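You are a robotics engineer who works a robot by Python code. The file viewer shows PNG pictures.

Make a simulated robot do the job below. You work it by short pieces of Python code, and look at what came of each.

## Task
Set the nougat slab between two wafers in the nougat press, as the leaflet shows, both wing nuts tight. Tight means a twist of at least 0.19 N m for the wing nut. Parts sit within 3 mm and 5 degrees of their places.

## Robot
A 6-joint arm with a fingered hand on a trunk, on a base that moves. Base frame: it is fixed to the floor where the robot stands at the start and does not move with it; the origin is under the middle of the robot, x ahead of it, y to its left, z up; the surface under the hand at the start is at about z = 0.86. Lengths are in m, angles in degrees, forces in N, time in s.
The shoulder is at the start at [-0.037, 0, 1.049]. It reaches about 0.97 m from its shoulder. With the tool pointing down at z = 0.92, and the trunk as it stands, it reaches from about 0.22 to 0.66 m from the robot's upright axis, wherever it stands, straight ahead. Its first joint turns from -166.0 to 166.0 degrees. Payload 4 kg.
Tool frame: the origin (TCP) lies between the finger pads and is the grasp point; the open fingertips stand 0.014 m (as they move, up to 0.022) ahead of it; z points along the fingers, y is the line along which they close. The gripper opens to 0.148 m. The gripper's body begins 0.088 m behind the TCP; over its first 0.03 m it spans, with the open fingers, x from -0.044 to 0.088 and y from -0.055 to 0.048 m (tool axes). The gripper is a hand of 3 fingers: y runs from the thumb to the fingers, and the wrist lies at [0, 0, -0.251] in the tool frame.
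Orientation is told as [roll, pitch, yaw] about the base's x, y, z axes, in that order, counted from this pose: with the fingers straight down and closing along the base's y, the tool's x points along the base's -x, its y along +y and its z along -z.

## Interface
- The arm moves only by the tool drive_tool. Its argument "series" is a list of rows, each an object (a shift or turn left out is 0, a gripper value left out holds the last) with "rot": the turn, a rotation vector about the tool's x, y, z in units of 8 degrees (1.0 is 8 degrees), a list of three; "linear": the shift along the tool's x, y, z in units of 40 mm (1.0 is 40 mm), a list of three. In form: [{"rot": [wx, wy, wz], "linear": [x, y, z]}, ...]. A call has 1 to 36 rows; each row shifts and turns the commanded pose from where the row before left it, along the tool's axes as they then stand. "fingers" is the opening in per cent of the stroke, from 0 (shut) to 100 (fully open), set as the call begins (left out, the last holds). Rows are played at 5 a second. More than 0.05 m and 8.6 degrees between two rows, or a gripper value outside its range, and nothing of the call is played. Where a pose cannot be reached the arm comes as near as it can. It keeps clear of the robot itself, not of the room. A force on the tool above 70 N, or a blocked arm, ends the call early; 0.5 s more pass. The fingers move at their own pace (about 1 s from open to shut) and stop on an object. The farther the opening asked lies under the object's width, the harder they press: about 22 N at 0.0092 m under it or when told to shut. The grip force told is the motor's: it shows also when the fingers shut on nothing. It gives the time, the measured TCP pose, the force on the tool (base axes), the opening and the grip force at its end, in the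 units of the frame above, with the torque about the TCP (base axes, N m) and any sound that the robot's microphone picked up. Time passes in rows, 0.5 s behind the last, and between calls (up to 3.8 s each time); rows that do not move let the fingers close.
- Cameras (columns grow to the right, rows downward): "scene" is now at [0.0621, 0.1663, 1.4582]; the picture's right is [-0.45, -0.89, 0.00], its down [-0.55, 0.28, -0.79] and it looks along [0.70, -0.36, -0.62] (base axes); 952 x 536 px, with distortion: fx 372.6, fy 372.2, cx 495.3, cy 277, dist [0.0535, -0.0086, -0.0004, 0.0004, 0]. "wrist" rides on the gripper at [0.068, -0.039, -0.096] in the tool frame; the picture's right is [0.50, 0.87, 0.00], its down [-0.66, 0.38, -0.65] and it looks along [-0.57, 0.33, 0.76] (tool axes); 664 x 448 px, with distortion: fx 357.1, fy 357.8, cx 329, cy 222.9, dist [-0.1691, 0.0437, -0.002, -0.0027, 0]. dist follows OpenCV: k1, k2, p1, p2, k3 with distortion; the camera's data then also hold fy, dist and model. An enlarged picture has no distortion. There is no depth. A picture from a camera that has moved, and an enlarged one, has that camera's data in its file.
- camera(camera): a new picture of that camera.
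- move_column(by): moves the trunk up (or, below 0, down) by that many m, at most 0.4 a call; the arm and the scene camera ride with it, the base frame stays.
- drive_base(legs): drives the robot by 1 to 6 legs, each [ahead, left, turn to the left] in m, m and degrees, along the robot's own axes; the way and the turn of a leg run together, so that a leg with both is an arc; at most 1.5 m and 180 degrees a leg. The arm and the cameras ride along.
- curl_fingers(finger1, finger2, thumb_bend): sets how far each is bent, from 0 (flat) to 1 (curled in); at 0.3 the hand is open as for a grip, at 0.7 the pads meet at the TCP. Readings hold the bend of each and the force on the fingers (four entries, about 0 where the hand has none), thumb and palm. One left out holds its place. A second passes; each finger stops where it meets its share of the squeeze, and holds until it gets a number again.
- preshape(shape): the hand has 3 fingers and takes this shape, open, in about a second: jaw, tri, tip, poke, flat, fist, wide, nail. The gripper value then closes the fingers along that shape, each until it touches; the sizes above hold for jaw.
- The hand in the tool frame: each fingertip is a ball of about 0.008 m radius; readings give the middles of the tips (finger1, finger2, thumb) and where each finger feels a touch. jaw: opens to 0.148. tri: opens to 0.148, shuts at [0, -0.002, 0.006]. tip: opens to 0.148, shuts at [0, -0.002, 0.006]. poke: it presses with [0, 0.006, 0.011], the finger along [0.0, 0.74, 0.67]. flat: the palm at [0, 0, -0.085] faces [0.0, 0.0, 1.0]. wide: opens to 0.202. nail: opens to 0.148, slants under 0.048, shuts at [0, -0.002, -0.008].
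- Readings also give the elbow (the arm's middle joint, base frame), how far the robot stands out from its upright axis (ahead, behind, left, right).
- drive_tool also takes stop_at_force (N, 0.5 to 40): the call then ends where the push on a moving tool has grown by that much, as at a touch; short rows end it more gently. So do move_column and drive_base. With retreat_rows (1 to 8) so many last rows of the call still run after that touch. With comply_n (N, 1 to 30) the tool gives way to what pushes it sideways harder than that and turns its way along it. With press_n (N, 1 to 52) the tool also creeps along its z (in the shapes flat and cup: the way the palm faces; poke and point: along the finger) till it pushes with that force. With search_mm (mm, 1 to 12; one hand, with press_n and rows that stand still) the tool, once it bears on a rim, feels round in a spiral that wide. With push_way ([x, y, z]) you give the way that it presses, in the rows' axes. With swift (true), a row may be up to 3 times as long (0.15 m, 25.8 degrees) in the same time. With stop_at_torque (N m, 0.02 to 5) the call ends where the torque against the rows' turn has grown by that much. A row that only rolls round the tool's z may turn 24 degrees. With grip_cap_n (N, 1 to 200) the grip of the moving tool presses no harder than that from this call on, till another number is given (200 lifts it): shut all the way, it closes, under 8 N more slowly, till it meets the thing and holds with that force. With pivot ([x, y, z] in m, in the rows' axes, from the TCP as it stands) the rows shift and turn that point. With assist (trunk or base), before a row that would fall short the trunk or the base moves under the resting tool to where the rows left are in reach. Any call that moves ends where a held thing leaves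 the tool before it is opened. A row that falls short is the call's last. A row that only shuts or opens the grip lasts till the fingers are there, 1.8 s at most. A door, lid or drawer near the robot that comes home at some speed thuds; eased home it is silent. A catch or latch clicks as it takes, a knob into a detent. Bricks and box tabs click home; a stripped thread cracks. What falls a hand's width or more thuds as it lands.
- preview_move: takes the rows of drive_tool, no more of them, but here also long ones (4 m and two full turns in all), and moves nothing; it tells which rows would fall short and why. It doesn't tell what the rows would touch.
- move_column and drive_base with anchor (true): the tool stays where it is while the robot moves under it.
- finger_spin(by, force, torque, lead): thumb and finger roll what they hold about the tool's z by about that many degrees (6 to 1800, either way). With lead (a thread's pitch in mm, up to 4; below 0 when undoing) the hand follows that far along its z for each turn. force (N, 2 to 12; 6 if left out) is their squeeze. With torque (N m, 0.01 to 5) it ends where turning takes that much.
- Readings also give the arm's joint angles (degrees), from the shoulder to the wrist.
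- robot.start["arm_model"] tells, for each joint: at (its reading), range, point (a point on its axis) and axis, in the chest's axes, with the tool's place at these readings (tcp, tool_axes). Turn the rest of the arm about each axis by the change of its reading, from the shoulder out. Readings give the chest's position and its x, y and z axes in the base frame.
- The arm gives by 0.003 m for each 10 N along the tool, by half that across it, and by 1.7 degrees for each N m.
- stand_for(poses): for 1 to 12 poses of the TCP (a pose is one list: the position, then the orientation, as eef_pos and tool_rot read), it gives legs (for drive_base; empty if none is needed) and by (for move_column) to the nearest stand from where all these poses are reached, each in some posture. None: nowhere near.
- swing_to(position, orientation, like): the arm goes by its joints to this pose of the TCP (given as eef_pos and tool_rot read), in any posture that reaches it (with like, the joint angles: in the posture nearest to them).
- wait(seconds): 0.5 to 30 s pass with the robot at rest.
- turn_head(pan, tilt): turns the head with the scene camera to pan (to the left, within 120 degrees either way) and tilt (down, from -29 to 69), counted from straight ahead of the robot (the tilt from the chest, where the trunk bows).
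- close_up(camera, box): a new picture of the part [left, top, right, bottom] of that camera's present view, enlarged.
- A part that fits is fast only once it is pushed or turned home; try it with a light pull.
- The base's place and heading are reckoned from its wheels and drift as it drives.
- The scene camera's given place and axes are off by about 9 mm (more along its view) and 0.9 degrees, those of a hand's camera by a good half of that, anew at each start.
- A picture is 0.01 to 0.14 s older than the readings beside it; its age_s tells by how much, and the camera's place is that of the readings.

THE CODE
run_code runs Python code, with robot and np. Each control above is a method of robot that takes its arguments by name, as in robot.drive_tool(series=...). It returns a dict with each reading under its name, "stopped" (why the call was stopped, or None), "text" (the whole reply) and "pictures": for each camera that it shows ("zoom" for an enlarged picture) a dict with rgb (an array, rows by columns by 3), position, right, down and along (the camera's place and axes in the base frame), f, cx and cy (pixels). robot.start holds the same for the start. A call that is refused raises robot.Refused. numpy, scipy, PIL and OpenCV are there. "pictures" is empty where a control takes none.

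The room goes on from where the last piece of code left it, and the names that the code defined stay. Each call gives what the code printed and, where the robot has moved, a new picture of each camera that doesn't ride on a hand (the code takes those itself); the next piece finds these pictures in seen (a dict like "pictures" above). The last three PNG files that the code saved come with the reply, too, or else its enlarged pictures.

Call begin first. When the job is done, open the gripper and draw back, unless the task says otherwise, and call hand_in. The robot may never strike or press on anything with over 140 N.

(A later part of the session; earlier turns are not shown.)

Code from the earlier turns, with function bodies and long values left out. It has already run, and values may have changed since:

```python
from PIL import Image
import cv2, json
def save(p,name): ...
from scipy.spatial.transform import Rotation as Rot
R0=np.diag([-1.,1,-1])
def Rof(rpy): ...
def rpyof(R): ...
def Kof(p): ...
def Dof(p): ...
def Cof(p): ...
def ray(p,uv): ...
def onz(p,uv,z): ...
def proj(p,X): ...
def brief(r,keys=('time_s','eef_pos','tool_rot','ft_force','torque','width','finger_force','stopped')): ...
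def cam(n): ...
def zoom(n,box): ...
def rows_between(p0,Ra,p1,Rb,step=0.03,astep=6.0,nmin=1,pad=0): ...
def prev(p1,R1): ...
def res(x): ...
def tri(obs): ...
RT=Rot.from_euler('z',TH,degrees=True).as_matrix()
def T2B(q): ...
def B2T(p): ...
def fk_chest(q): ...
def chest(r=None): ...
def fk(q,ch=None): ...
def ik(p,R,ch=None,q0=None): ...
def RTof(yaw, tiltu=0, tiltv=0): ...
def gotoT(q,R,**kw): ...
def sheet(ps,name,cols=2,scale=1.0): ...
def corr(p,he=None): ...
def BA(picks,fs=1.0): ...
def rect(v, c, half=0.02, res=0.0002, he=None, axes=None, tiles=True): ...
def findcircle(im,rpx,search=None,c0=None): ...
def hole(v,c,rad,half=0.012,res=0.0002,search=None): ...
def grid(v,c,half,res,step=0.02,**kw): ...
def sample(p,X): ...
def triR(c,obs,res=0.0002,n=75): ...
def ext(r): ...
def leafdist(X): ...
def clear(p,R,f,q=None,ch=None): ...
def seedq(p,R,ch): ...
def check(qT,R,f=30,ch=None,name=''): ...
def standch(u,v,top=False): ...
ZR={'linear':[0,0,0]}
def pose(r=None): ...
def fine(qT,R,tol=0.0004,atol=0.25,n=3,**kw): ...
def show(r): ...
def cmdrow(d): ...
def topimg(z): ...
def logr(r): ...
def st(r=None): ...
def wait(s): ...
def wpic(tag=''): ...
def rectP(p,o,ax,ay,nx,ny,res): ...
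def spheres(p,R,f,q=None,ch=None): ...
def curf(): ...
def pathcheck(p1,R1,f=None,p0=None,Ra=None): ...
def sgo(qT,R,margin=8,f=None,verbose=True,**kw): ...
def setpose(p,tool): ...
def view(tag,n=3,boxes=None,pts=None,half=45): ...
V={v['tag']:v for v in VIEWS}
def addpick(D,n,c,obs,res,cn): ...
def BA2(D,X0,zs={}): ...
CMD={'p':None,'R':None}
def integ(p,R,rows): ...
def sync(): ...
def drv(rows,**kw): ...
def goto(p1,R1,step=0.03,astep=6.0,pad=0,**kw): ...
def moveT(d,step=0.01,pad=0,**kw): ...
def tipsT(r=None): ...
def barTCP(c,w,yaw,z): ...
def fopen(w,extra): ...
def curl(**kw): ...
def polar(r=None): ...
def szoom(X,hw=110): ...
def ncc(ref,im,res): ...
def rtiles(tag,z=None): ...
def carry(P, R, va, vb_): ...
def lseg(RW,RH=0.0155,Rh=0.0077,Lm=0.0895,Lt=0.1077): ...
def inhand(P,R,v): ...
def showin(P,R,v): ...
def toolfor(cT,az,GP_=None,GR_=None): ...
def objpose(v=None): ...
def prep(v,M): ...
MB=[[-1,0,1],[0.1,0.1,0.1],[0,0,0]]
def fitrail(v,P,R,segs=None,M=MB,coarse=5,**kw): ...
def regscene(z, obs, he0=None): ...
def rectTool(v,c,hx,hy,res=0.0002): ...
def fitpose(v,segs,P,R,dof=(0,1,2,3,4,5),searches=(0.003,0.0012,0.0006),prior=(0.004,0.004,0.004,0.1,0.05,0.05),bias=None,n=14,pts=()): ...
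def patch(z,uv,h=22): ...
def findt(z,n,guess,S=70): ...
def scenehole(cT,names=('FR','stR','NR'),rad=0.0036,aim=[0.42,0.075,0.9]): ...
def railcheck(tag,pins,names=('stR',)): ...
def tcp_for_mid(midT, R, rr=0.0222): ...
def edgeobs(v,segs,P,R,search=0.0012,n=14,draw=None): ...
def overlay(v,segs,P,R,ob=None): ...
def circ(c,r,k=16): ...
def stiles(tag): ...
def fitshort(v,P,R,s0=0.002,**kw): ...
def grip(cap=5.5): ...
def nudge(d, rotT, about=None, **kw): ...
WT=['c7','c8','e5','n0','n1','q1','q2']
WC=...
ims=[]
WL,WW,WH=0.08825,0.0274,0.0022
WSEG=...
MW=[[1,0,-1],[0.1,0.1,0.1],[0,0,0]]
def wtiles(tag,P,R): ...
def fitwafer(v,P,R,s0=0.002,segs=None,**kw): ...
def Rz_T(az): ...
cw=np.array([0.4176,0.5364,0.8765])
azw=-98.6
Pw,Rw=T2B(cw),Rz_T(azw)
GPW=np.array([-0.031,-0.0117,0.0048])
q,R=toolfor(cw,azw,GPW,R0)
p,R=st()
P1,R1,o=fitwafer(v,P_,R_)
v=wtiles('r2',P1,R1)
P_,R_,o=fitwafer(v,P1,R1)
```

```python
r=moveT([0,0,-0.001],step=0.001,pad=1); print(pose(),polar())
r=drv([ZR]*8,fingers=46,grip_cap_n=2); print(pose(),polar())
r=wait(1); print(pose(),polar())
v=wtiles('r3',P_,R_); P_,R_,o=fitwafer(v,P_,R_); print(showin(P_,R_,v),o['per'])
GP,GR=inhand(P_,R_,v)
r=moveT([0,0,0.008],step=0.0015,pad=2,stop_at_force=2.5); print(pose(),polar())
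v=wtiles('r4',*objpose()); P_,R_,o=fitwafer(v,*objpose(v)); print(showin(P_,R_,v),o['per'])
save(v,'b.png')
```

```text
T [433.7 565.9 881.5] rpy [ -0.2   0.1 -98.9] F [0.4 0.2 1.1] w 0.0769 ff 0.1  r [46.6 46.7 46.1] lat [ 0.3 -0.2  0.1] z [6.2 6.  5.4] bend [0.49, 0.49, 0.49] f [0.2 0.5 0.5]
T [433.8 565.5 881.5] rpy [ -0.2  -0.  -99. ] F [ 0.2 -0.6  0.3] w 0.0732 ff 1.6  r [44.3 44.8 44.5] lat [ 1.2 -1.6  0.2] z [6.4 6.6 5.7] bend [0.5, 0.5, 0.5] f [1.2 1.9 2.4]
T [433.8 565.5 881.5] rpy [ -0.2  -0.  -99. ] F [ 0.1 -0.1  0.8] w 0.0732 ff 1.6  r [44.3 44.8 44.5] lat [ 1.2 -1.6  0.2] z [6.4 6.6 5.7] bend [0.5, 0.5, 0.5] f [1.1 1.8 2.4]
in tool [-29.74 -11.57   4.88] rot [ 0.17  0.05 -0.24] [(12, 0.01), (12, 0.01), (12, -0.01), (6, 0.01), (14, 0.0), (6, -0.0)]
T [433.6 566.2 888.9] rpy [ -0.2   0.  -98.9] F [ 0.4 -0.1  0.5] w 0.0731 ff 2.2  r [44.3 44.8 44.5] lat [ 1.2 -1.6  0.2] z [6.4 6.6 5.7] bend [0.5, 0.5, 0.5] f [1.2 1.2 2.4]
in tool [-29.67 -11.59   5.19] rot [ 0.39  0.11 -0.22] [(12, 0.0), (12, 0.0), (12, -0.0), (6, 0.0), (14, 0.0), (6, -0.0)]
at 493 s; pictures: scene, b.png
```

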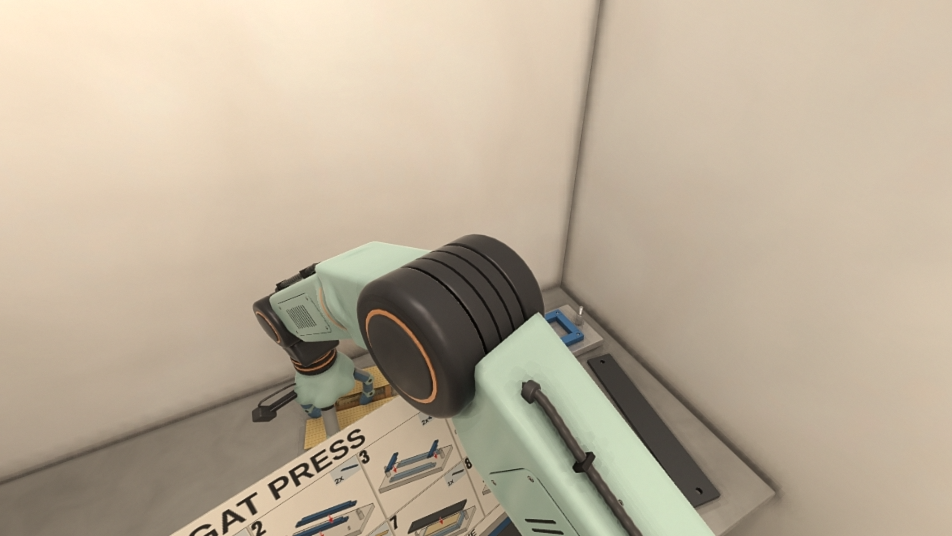

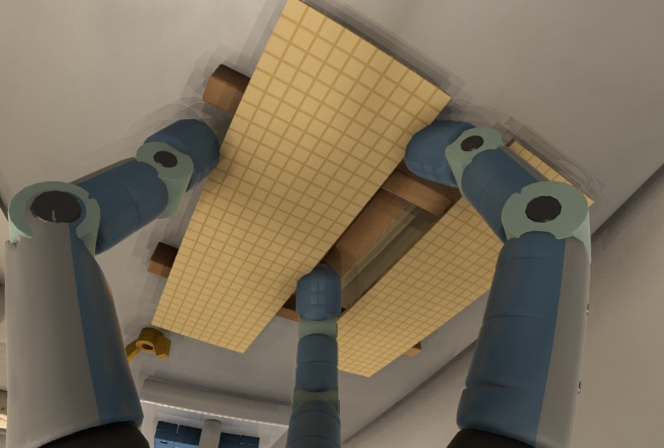

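```python
GP,GR=inhand(P_,R_,v)
HELD=[([x,y,0.006],0.006) for x in np.linspace(-0.118,0.058,7) for y in (-0.035,0.012)]
r=moveT([0,0,0.08],step=0.008); print(pose(),polar())
cC=np.array([0.4310,0.1769]); azC=-89.45
q,R=toolfor([*cC,0.963],azC); sgo(q,R,step=0.012,astep=1); print(polar())
q,R=toolfor([*cC,0.913],azC); sgo(q,R,step=0.005,stop_at_force=2.5); print(polar())
FL_,FW_=0.0899,0.0293; FO=0.0175
FSEG=[([-0.02,-FW_-FO,0],[0.085,-FW_-FO,0],20),([0.035,FW_+FO,0],[0.085,FW_+FO,0],12),([-0.055,FW_+FO,0],[-0.015,FW_+FO,0],10),([FL_+FO,-0.044,0],[FL_+FO,0.044,0],20),([0.0,-FW_,0],[0.085,-FW_,0],14),([-FL_-FO,0.0,0],[-FL_-FO,0.025,0],8),([-FL_,0.0,0],[-FL_,0.02,0],8)]
def ftiles(tag,P,R):
    return view(tag,pts=[B2T(P+R@np.array(x)) for x in ([0.08,0,0],[0.035,0.03,0],[0.015,-0.032,0],[-0.03,0.03,0],[-0.04,-0.025,0],[-0.088,0.01,0])],half=62)
def fitframe(v,P,R,segs=None,**kw):
    segs=segs or FSEG; prep(v,MB); P,R,o=fitpose(v,segs,P,R,dof=(0,1,5),searches=(0.002,0.001)); return fitpose(v,segs,P,R,searches=(0.0008,0.0005),**kw)
v=ftiles('r5',*objpose()); P_,R_,o=fitwafer(v,*objpose(v)); print('wafer',showin(P_,R_,v),o['per'],B2T(P_))
PF,RF,of=fitframe(v,T2B([*cC,0.899]),Rz_T(azC),dof=(0,1,2,5)); print('frame',B2T(PF),of['x'],of['per'])
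print('wafer in frame',np.round(RF.T@(P_-PF)*1000,2),np.round(Rot.from_matrix(RF.T@R_).as_euler('xyz',degrees=True),2))
sheet(overlay(v,FSEG,PF,RF,of['ob']),'a.png',cols=3,scale=0.7); save(v,'b.png')
```

```text
T [433.5 566.9 969.3] rpy [ -0.2   0.  -98.9] F [-0.2  0.4  0.2] w 0.0730 ff 1.9  r [44.3 44.8 44.5] lat [ 1.2 -1.6  0.2] z [6.4 6.6 5.7] bend [0.5, 0.5, 0.5] f [1.1 1.2 2.4]
T [441.8 206.4 968.6] rpy [ -0.2   0.  -89.5] F [ 0.7  0.7 -0.6] w 0.0729 ff 2.2  ('back', (98, 'wrist'))
r [44.3 44.8 44.5] lat [ 1.2 -1.6  0.2] z [6.4 6.6 5.7] bend [0.5, 0.5, 0.5] f [1.2 1.2 2.3]
T [442.1 206.1 917.1] rpy [ -0.3   0.  -89. ] F [0.5 0.1 0.2] w 0.0729 ff 2.0  ('back', (98, 'wrist'))
r [44.3 44.8 44.5] lat [ 1.2 -1.6  0.2] z [6.4 6.6 5.7] bend [0.5, 0.5, 0.5] f [1.3 1.1 2.3]
wafer in tool [-29.58 -11.58   5.14] rot [ 0.42  0.16 -0.16] [(12, 0.03), (12, -0.0), (12, -0.02), (6, 0.01), (14, 0.0), (6, -0.01)] [0.4311 0.1764 0.912 ]
frame [0.4307 0.1774 0.8988] [ 0.0001  0.0001 -0.0002  0.      0.     -0.0019] [(12, -0.01), (8, -0.08), (9, -0.02), (17, -0.03), (14, 0.12), (4, 0.14), (8, -0.0)]
wafer in frame [ 1.07  0.36 13.28] [0.17 0.18 0.33]
at 504 s; pictures: scene, a.png, b.png
```

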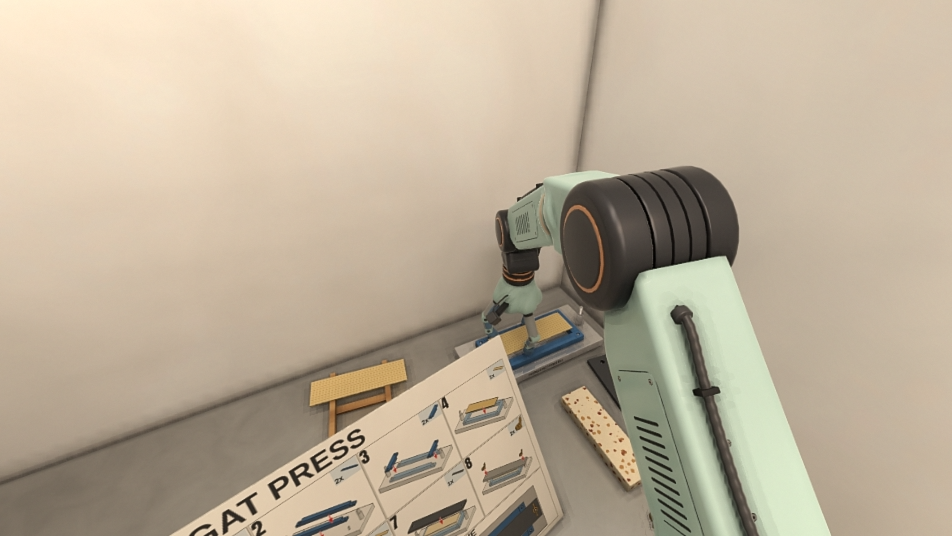

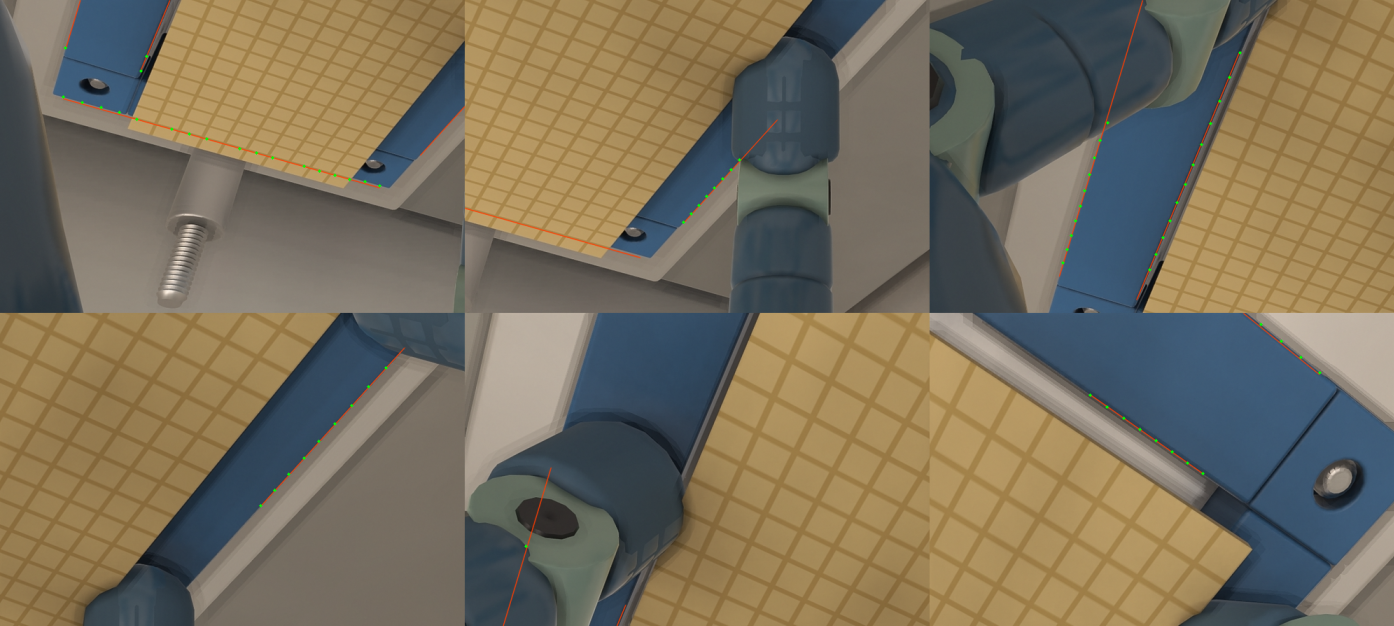

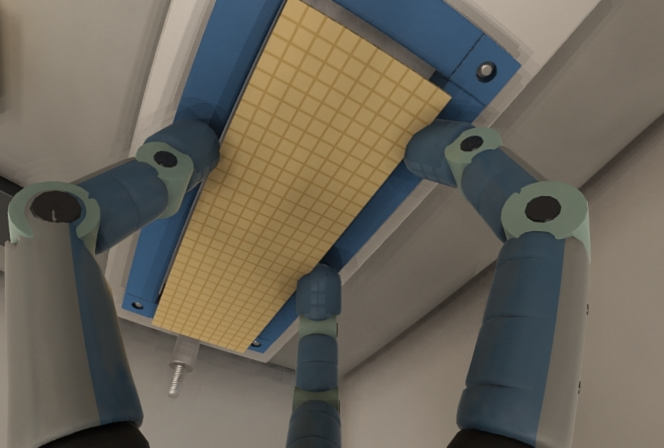

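```python
FSEG=[([0.025,-FW_-FO,0],[0.1,-FW_-FO,0],16),([0.06,FW_+FO,0],[0.1,FW_+FO,0],10),([-0.045,FW_+FO,0],[-0.01,FW_+FO,0],10),([FL_+FO,-0.045,0],[FL_+FO,-0.030,0],8),([FL_+FO,0.038,0],[FL_+FO,0.045,0],5),([0.0,-FW_,0],[0.085,-FW_,0],14),([-FL_-FO,0.022,0],[-FL_-FO,0.044,0],8),([-FL_,0.0,0],[-FL_,0.02,0],8)]
def align(tag,zdes=None,do=True,segs=None,fit=None,zF=0.899):
    global GP,GR,P_,R_,PF,RF,v,of,o
    v=ftiles(tag,*objpose()); P_,R_,o=(fit or fitwafer)(v,*objpose(v)); GP,GR=inhand(P_,R_,v)
    PF,RF,of=fitframe(v,T2B([*cC,zF]),Rz_T(azC),dof=(0,1,2,5),segs=segs)
    d=RF.T@(P_-PF); e=Rot.from_matrix(RF.T@R_).as_euler('xyz',degrees=True)
    print(showin(P_,R_,v),'| frame',B2T(PF),of['per']); print('object in frame',np.round(d*1000,2),np.round(e,2))
    if do:
        dd=RT.T@RF@np.array([-d[0],-d[1],0 if zdes is None else zdes-d[2]]); rv=np.degrees(RT.T@Rot.from_matrix(RF@R_.T).as_rotvec())
        nudge(dd,rv,about=P_,pad=2,stop_at_force=2); print(pose(),polar())
    return d,e
align('r6',zdes=0.0103)
align('r7',do=False)
sheet(overlay(v,FSEG,PF,RF,of['ob']),'a.png',cols=3,scale=0.7)
```

```text
in tool [-29.58 -11.57   5.14] rot [ 0.42  0.16 -0.16] | frame [0.4309 0.1774 0.8984] [(15, -0.11), (10, 0.05), (10, -0.01), (8, 0.01), (5, 0.15), (14, 0.05), (5, 0.18), (8, -0.04)]
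object in frame [ 1.07  0.19 13.67] [0.17 0.17 0.43]
T [441.9 207.4 914.5] rpy [ -0.4  -0.3 -89.5] F [0.  0.2 1.2] w 0.0729 ff 2.4  r [44.3 44.8 44.5] lat [ 1.2 -1.6  0.2] z [6.4 6.6 5.7] bend [0.5, 0.5, 0.5] f [2.5 1.2 2.4]
in tool [-29.56 -11.57   5.15] rot [ 0.45  0.17 -0.15] | frame [0.4311 0.1776 0.8983] [(16, -0.11), (10, 0.06), (10, -0.01), (8, 0.01), (5, 0.15), (14, 0.06), (3, 0.16), (8, -0.03)]
object in frame [-0.14 -0.56 11.3 ] [ 0.01 -0.15 -0.08]
at 506 s; pictures: scene, a.png
```

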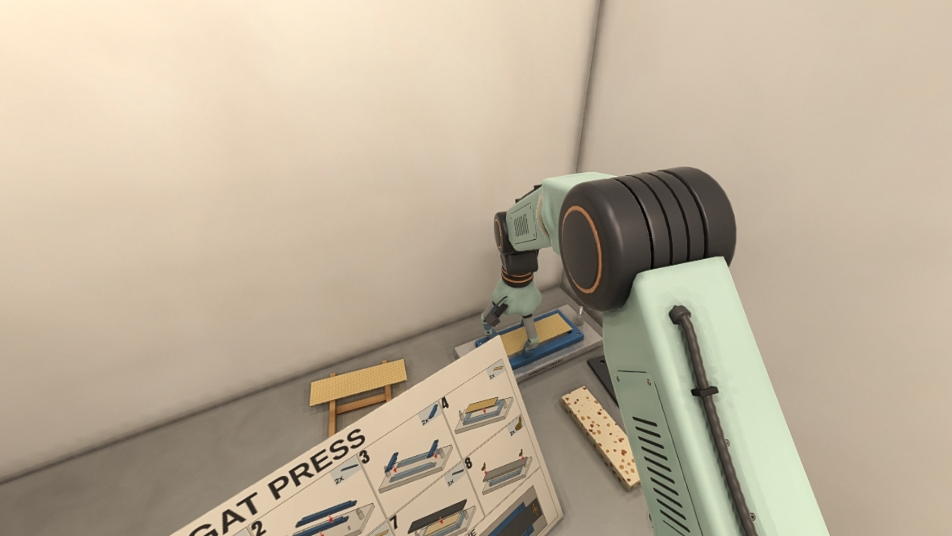

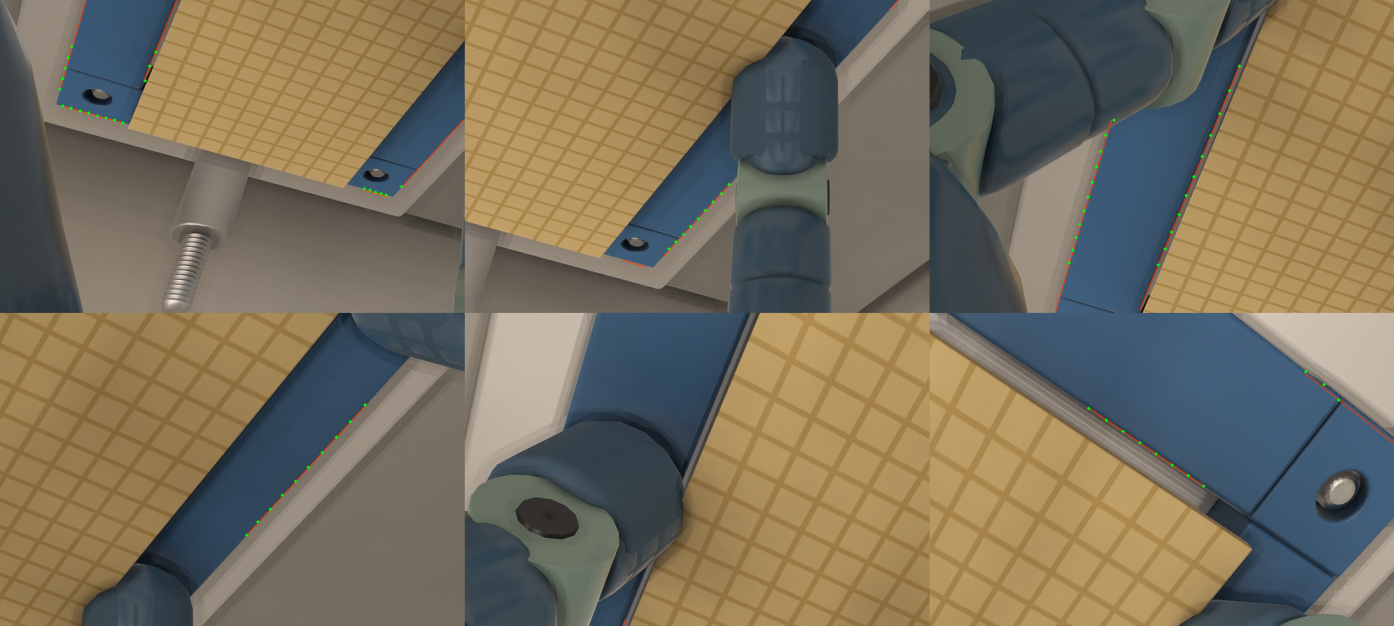

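```python
r=moveT([0.0005,0,0.0006],step=0.001,pad=3); print(pose(),polar())
d,e=align('r8',do=False)
if max(abs(d[0]),abs(d[1]))<0.0007:
    r=drv([ZR]*5,fingers=62,grip_cap_n=20); print(pose(),polar(),r.get('sound'), [l for l in r['text'].split('\n') if 'sound' in l or 'heard' in l]); HELD=[]
    r=moveT([0,0,0.05],step=0.01,pad=1)
    v=view('r9',n=2); sheet([v,szoom(T2B([0.43,0.17,0.89]),hw=70)],'a.png')
```

```text
T [442.7 208.  915. ] rpy [ -0.4  -0.4 -89.4] F [-0.3 -0.6  0.9] w 0.0728 ff 1.6  r [43.9 44.8 44.5] lat [-0.  -1.6  0.2] z [6.2 6.6 5.7] bend [0.5, 0.5, 0.5] f [1.8 1.2 2.3]
in tool [-29.59 -11.59   5.14] rot [ 0.44  0.16 -0.13] | frame [0.4315 0.1778 0.8989] [(16, -0.07), (10, 0.02), (10, -0.01), (8, -0.03), (5, 0.08), (14, 0.09), (6, 0.01), None]
object in frame [-0.44 -0.11 11.24] [ 0.07 -0.24 -0.09]
T [442.7 207.6 915. ] rpy [ -0.4  -0.5 -89.5] F [-0.8  1.  -0.3] w 0.0931 ff 0.1  r [54.3 54.3 53.6] lat [-0.8  0.1  0.5] z [4.8 5.9 6. ] bend [0.45, 0.45, 0.45] f [0.  0.1 0.1] None []
at 510 s; pictures: scene, a.png
```

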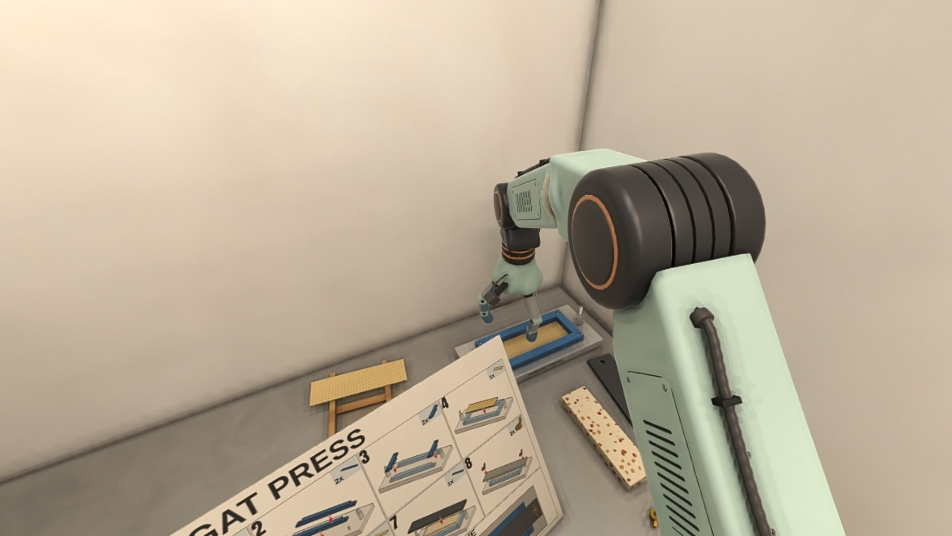

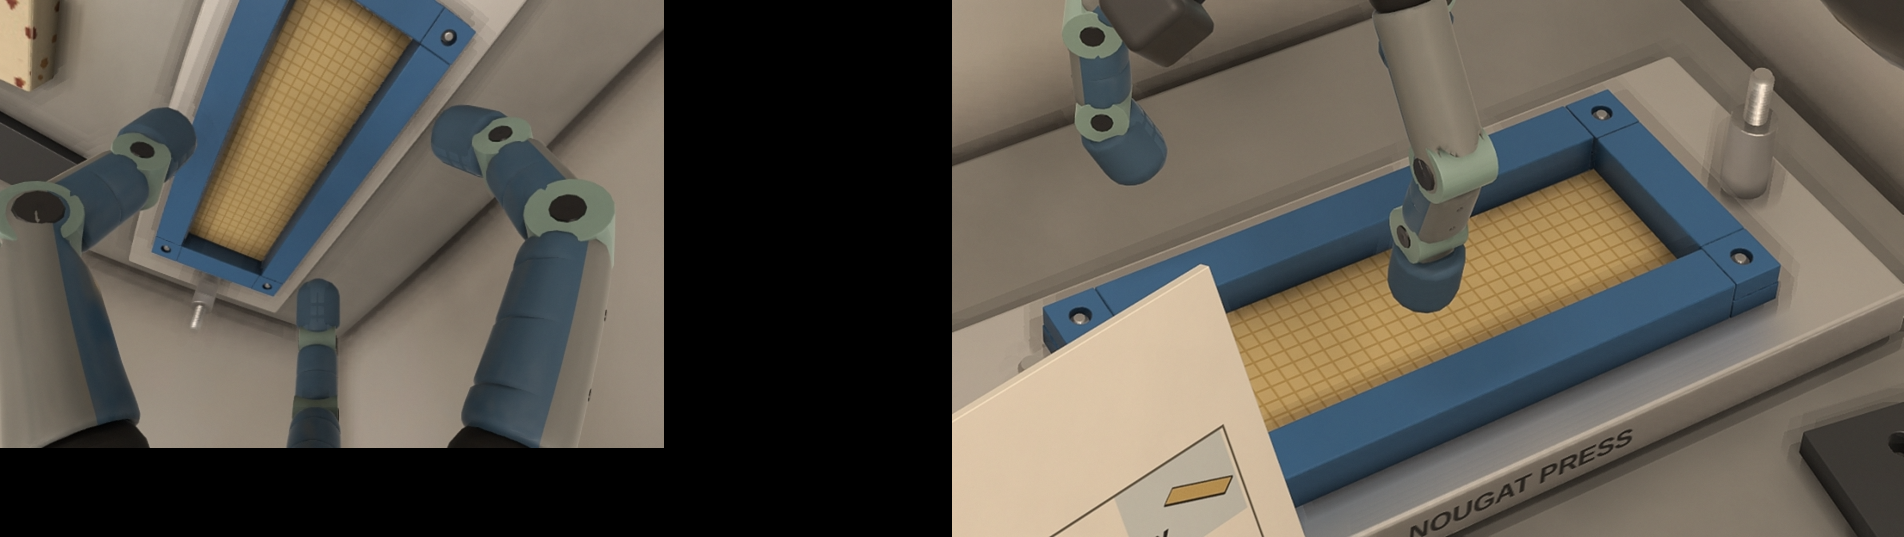

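```python
sgo([0.43,0.22,0.99],RTof(-120),f=70); view('s0',n=2)
sgo([0.43,0.13,0.99],RTof(-60)); view('s1',n=2)
sheet([grid(V[t],[0.431,0.177,0.8858],(0.05,0.115),0.0002,step=0.01) for t in ('s0','s1')],'a.png',cols=1)
SLl,SLw,SLh=0.0872,0.02675,0.0238
BSEG=[([0.058,SLw,0],[0.083,SLw,0],10),([-0.025,SLw,0],[0.02,SLw,0],12),([0.06,-SLw,0],[0.083,-SLw,0],10),([-0.05,-SLw,0],[-0.015,-SLw,0],10),([SLl,-SLw+.004,0],[SLl,SLw-.004,0],14),([-0.083,SLw,0],[-0.06,SLw,0],8),([-SLl,0.018,0],[-SLl,0.024,0],3)]
cs=np.array([0.2005,0.168,0.8838]); azs=0.5; Ps,Rs=T2B(cs),Rz_T(azs)
GPS=np.array([0,-0.0116,0.0005]); q,R=toolfor(cs,azs,GPS,R0); print(q); check(q,R,60)
sgo([0.25,0.17,0.98],RTof(-20),f=60); sgo(q+[0,0,0.05],R); sgo(q+[0,0,0.02],R,step=0.005,stop_at_force=2.5)
def btiles(tag,P,R): return view(tag,pts=[B2T(P+R@np.array(x)) for x in ([0.075,0,0],[0.005,0.025,0],[-0.03,-0.022,0],[-0.07,0.022,0])],half=66)
MS=[[1,0,-1],[0.25,0.25,0.25],[0,0,0]]
def fitslab(v,P,R,s0=0.003,**kw):
    prep(v,MS); P,R,o=fitpose(v,BSEG,P,R,dof=(0,1,5),searches=(s0,0.001)); return fitpose(v,BSEG,P,R,searches=(0.0008,0.0005),**kw)
v=btiles('s2',Ps,Rs); P_,R_,o=fitslab(v,Ps,Rs,dof=(0,1,5)); print(showin(P_,R_,v),o['per'],B2T(P_),o['x'])
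sheet(overlay(v,BSEG,P_,R_,o['ob']),'b.png',scale=0.7)
```

```text
T [430.  220.4 990.5] rpy [   0.     0.  -120.2] F [-0.4  0.1 -0.1] w 0.0999 ff 0.0  ('back', (91, 'f1'))
T [429.8 129.4 989.5] rpy [  0.    0.  -59.8] F [ 0.9 -0.3  0.1] w 0.0999 ff 0.1  ('back', (91, 'f2'))
[0.2004 0.1796 0.8843]
 [0.2   0.18  0.884] q [  26   10  132    8   30 -123] err 0.0 {'back': (323, 'f2'), 'right': (119, 'th'), 'leaf': (85, 'f1')}
T [250.4 169.3 979.7] rpy [  0.2  -0.4 -19.8] F [0.3 0.4 0.6] w 0.0888 ff 0.0  ('leaf', (86, 'f1'))
T [200.  179.2 934.3] rpy [-0.1 -0.3  0.6] F [-0.4 -0.1  0.8] w 0.0888 ff 0.0  ('leaf', (88, 'f1'))
T [199.5 179.7 904.5] rpy [-0.1 -0.3  0.5] F [-0.8 -0.4  0.8] w 0.0888 ff 0.1  ('leaf', (88, 'f1'))
in tool [ -1.78 -12.65  20.68] rot [ 0.05  0.32 -0.13] [(10, -0.05), (12, -0.03), (10, 0.05), (10, 0.12), (14, -0.0), (8, -0.02), None] [0.2015 0.167  0.8838] [ 0. -0.  0.  0.  0. -0.]
at 519 s; pictures: scene, a.png, b.png
```

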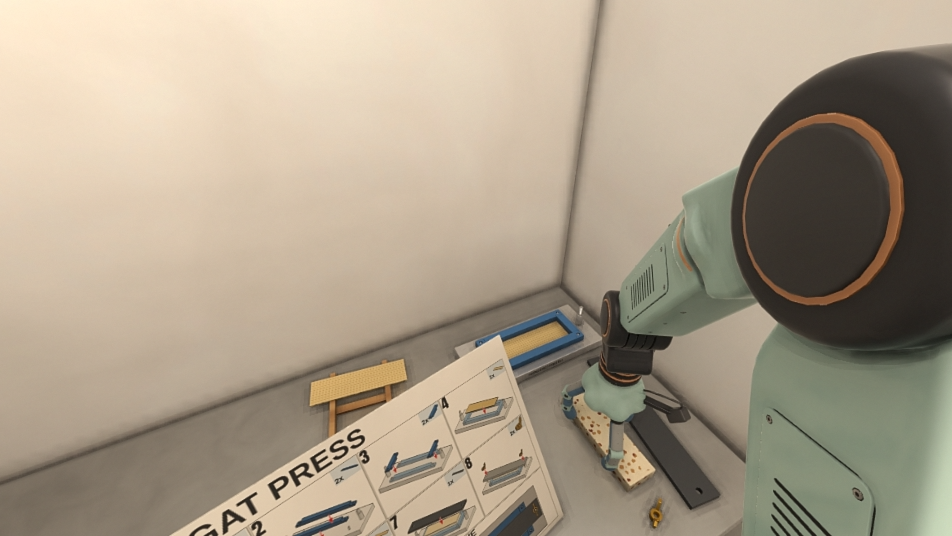

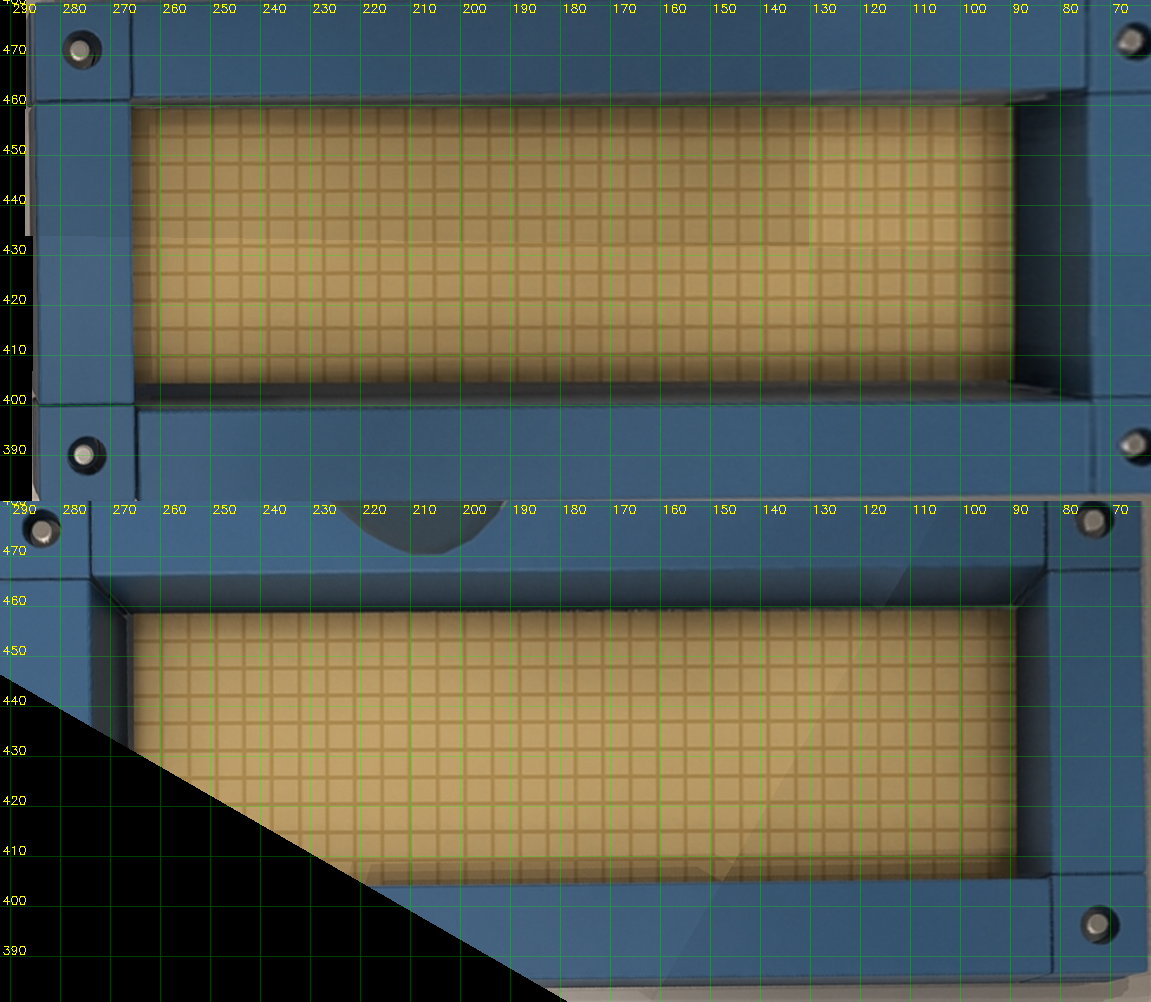

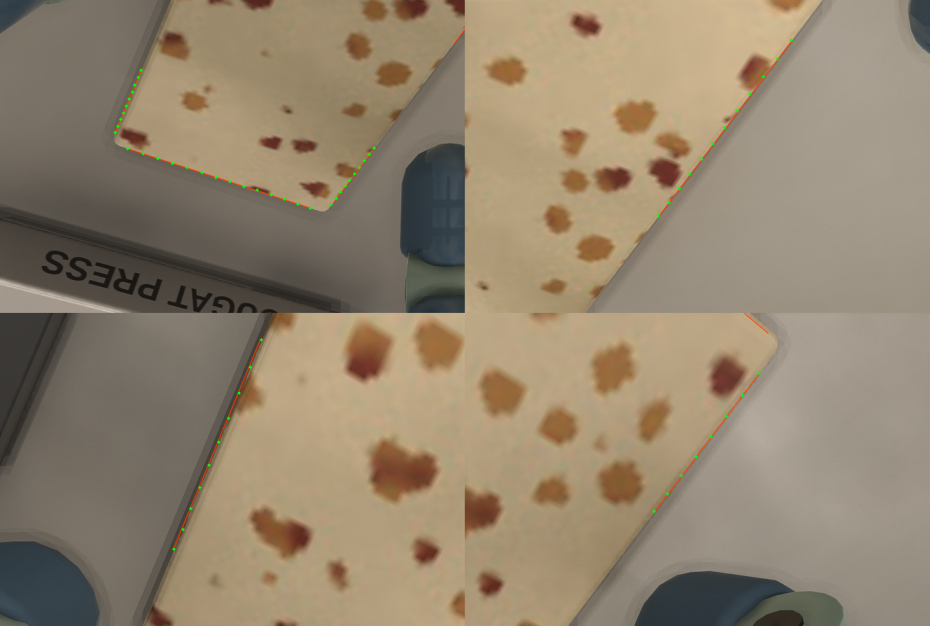

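```python
p,R=st(); r=goto(CMD['p']+R@np.array([-0.0012,-0.001,0.0202]),CMD['R'],step=0.002,stop_at_force=2,pad=2); print(pose(),polar())
v=btiles('s3',P_,R_); P1,R1,o=fitslab(v,P_,R_,s0=0.002); print(showin(P1,R1,v),o['per'])
for f in (56,53.5,51,48.5):
    r=drv([ZR]*4,fingers=f,grip_cap_n=9); print(f,polar(),r['width'])
    if max(r['finger forces'])>2.5: break
v=btiles('s4',P1,R1); P_,R_,o=fitslab(v,P1,R1,s0=0.002); print(showin(P_,R_,v),o['per'])
save(v,'b.png')
```

```text
T [200.9 177.9 884. ] rpy [-0.1 -0.2  0.6] F [ 1.  -0.5  0.1] w 0.0888 ff 0.0  r [51.8 51.5 52. ] lat [-0.3 -0.  -0.5] z [6.  5.7 6.6] bend [0.46, 0.46, 0.46] f [0.1 0.  0.1]
in tool [ -0.77 -10.63   0.94] rot [ 0.    0.17 -0.22] [(10, -0.01), (12, 0.01), (10, 0.01), (9, -0.01), (14, -0.0), (8, 0.0), (1, 0.19)]
56 r [49.4 49.3 49.7] lat [-0.3  0.  -0.5] z [6.  5.7 5.8] bend [0.48, 0.48, 0.48] f [0. 0. 0.] 0.0825
53.5 r [46.8 48.2 46.8] lat [ 0.3 -0.3  0. ] z [6.1 5.6 6.7] bend [0.49, 0.49, 0.49] f [0.1 0.  0. ] 0.079
51 r [46.6 45.8 46.4] lat [ 0.1 -0.7  0. ] z [5.8 6.  5.8] bend [0.49, 0.49, 0.49] f [0.1 0.1 0. ] 0.0768
48.5 r [41.7 42.  45.4] lat [ 2.2 -1.5 -0.7] z [5.7 5.6 6.3] bend [0.52, 0.52, 0.5] f [1.3 1.5 2.5] 0.0704
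in tool [ -0.26 -11.9    1.27] rot [-0.22  0.11 -0.17] [(10, -0.04), (12, -0.01), (10, 0.05), (9, -0.0), (14, -0.03), (8, 0.01), (3, 0.03)]
at 527 s; pictures: scene, b.png
```

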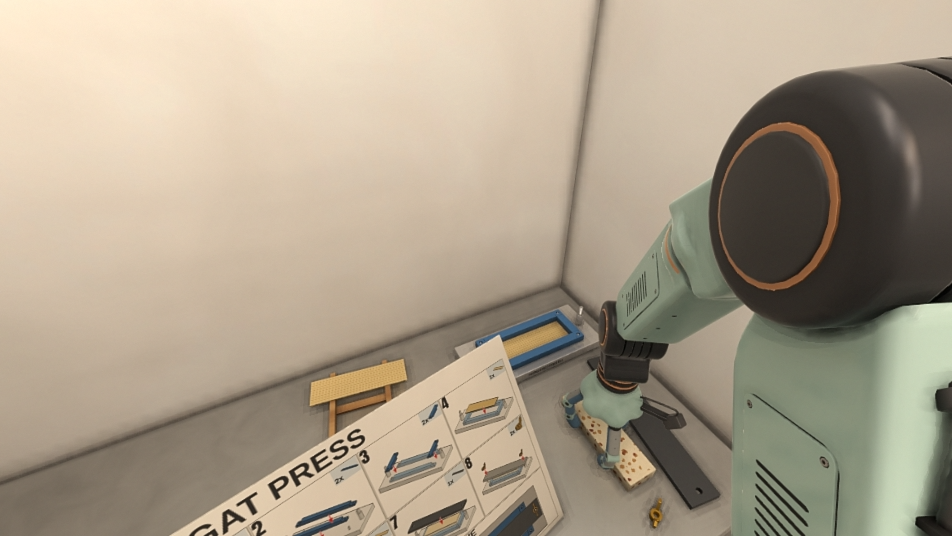

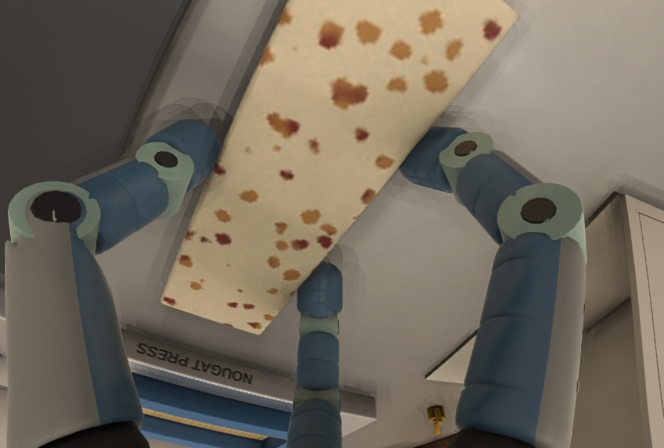

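```python
r=drv([ZR]*6,fingers=42,grip_cap_n=5); r=wait(1); print(pose(),polar())
v=btiles('s5',P_,R_); P_,R_,o=fitslab(v,P_,R_,s0=0.002); print(showin(P_,R_,v),o['per']); GP,GR=inhand(P_,R_,v)
r=moveT([0,0,0.008],step=0.002,pad=1); r=wait(1.5); print(pose(),polar(),r['mean force'])
v=btiles('s6',*objpose()); P_,R_,o=fitslab(v,*objpose(v),s0=0.002); print(showin(P_,R_,v),o['per'])
save(v,'b.png')
```

```text
T [200.3 178.2 884.3] rpy [-0.1 -0.2  0.5] F [-0.  1. -1.] w 0.0700 ff 5.7  r [40.7 40.6 45.4] lat [ 1.  -0.8 -0.7] z [4.9 6.3 6.3] bend [0.52, 0.52, 0.5] f [3.6 3.7 6.6]
in tool [ -0.65 -12.03   1.05] rot [-0.01  0.18 -0.16] [(10, -0.01), (12, 0.0), (10, 0.02), (8, -0.01), (14, -0.01), (8, 0.0), (2, 0.02)]
T [201.2 178.  892. ] rpy [ 0.  -0.2  0.5] F [-0.2  0.2 -2.9] w 0.0701 ff 5.4  r [40.7 40.6 45.4] lat [ 1.  -0.8 -0.7] z [4.9 6.3 6.3] bend [0.52, 0.52, 0.5] f [3.5 3.3 6.8] [0.12, -0.01, -2.2]
in tool [  0.08 -12.39   1.16] rot [-0.16  0.19 -0.17] [(10, -0.05), (12, -0.01), (10, 0.04), (8, -0.01), (14, -0.08), (8, 0.02), (2, 0.07)]
at 532 s; pictures: scene, b.png
```

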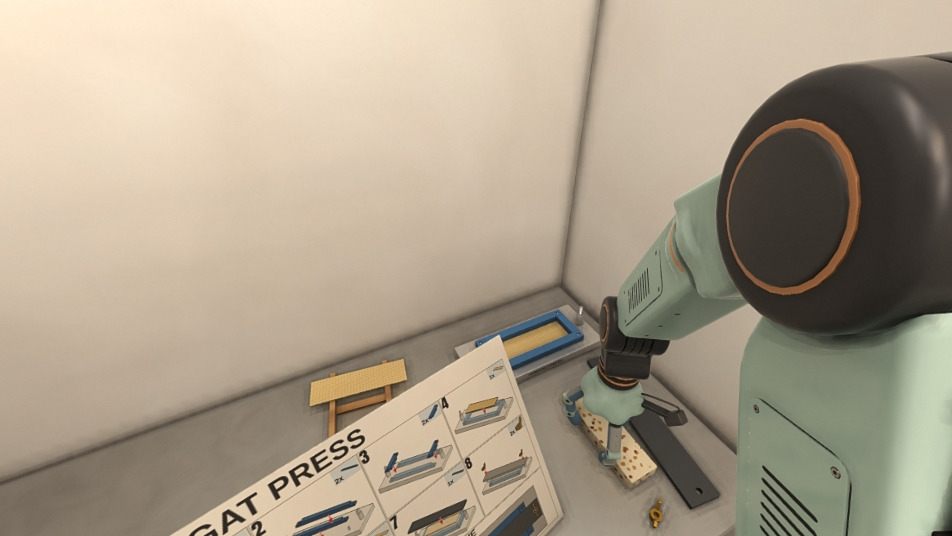

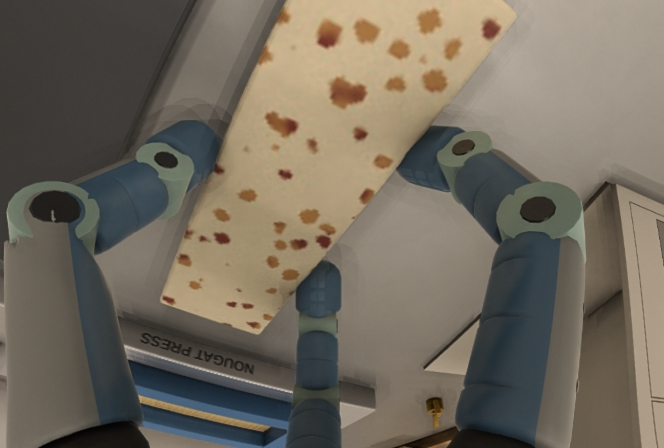

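```python
GP,GR=inhand(P_,R_,v)
HELD=[([x,y,0.012],0.012) for x in np.linspace(-0.08,0.08,5) for y in (-0.028,0.004)]
r=moveT([0,0,0.06],step=0.01)
sgo([0.28,0.177,0.955],RTof(0),step=0.012); sgo([0.33,0.177,0.955],RTof(-89),astep=3)
q,R=toolfor([*cC,0.95],azC); sgo(q,R,step=0.01,astep=1); print(polar())
q,R=toolfor([*cC,0.9275],azC); sgo(q,R,step=0.004,stop_at_force=2.5); print(polar())
P,R=objpose(); PF,RF=T2B([*cC,0.8987]),Rz_T(azC)
v=view('s7',n=3); P_,R_,o=fitslab(v,P,R,s0=0.002); print(showin(P_,R_,v),o['per'],B2T(P_))
Image.fromarray(grid(v,[0.431,0.177,0.8987],(0.06,0.125),0.0002,step=0.01)).save('a.png'); save(szoom(T2B([0.43,0.15,0.9]),hw=60),'b.png')
```

```text
T [279.4 177.  954.9] rpy [ 0.  0. -0.] F [ 0.8 -1.  -1.7] w 0.0696 ff 5.7  ('leaf', (95, 'f1'))
T [329.8 175.8 953.4] rpy [ -0.3   0.  -89.1] F [ 0.9 -0.4 -2.1] w 0.0698 ff 5.5  ('leaf', (58, 'cam'))
T [443.5 176.4 950.7] rpy [  0.1  -0.2 -89.5] F [ 0.2 -0.1 -2.3] w 0.0698 ff 5.0  ('leaf', (69, 'cam'))
r [40.6 40.8 45.4] lat [ 0.5 -0.8 -0.7] z [5.9 4.6 6.3] bend [0.52, 0.53, 0.5] f [3.4 3.5 7. ]
T [443.6 176.5 928.6] rpy [  0.1  -0.2 -89.6] F [-0.5 -0.  -2.2] w 0.0698 ff 4.9  ('back', (99, 'wrist'))
r [40.6 40.8 45.4] lat [ 0.5 -0.8 -0.7] z [5.9 4.6 6.3] bend [0.52, 0.53, 0.5] f [3.4 3.5 7. ]
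in tool [ -0.53 -12.59   1.91] rot [ 0.07 -0.31  0.12] [(10, -0.04), (12, 0.01), (10, 0.02), (10, -0.0), (14, -0.0), (8, -0.01), (1, 0.07)] [0.431  0.1759 0.9266]
at 547 s; pictures: scene, a.png, b.png
```

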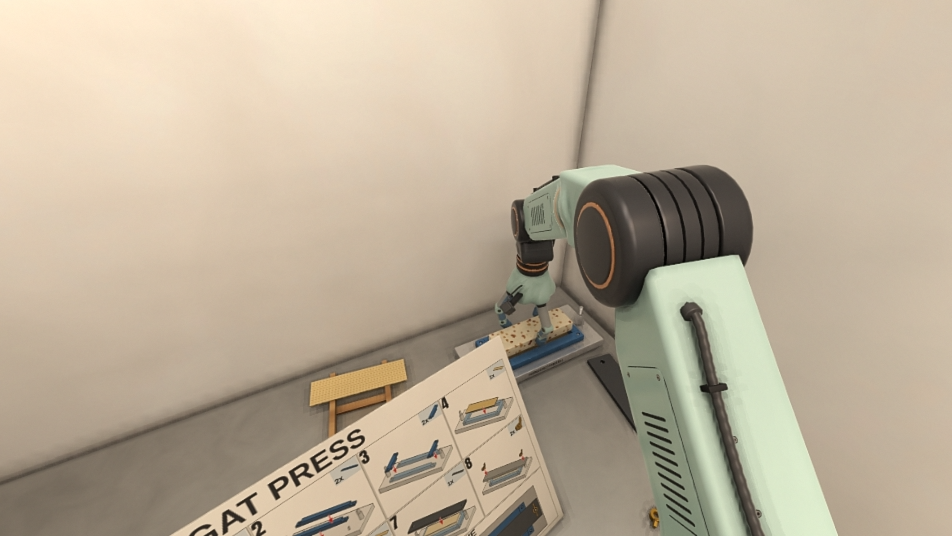

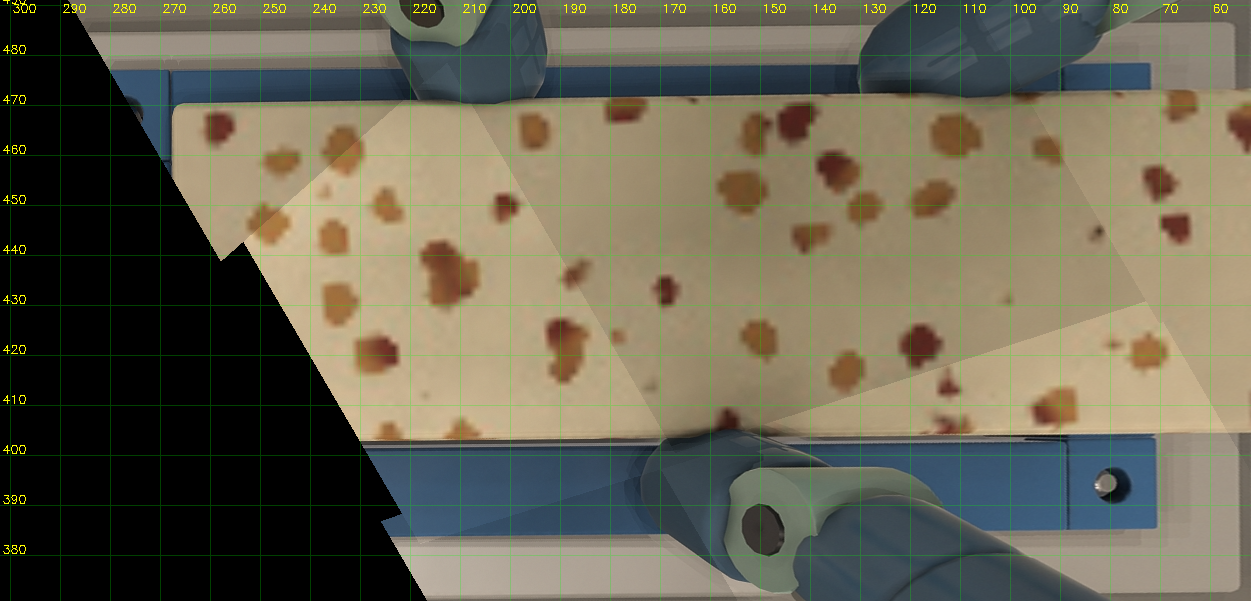

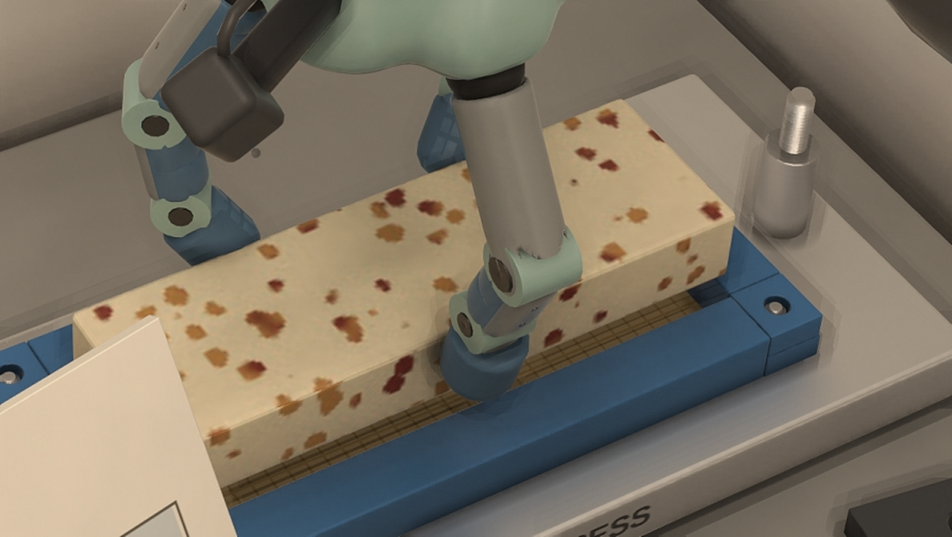

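```python
r=moveT([0.0002,0.002,-0.001],step=0.001,pad=1)
r=moveT([0,0,-0.018],step=0.0008,stop_at_force=1.8); r=wait(1); print(pose(),polar(),r['mean force'],tipsT()[:,2])
v=view('s8',n=3); P_,R_,o=fitslab(v,*objpose(v),s0=0.002); print(showin(P_,R_,v),o['per'],B2T(P_))
Image.fromarray(grid(v,[0.431,0.177,0.8987],(0.06,0.125),0.0002,step=0.01)).save('a.png'); save(szoom(T2B([0.43,0.15,0.9]),hw=60),'b.png')
```

```text
STOPPED stopped in row 19: the force on the tool changed by as much as was ask
T [443.9 178.8 914.3] rpy [  0.1  -0.2 -89.6] F [ 0.1 -0.1 -2.7] w 0.0694 ff 5.1  r [40.6 40.7 45.4] lat [ 0.5 -0.9 -0.7] z [5.9 5.3 6.3] bend [0.53, 0.52, 0.5] f [3.7 3.1 6.8] [-0.05, 0.07, -2.27] [0.9084 0.9092 0.908 ]
in tool [  0.13 -12.58   1.83] rot [-0.2   0.18  0.  ] [(10, -0.08), (12, -0.01), (10, 0.07), (10, -0.0), (14, -0.06), (8, 0.01), (3, 0.05)] [0.4314 0.1789 0.9125]
at 553 s; pictures: scene, a.png, b.png
```

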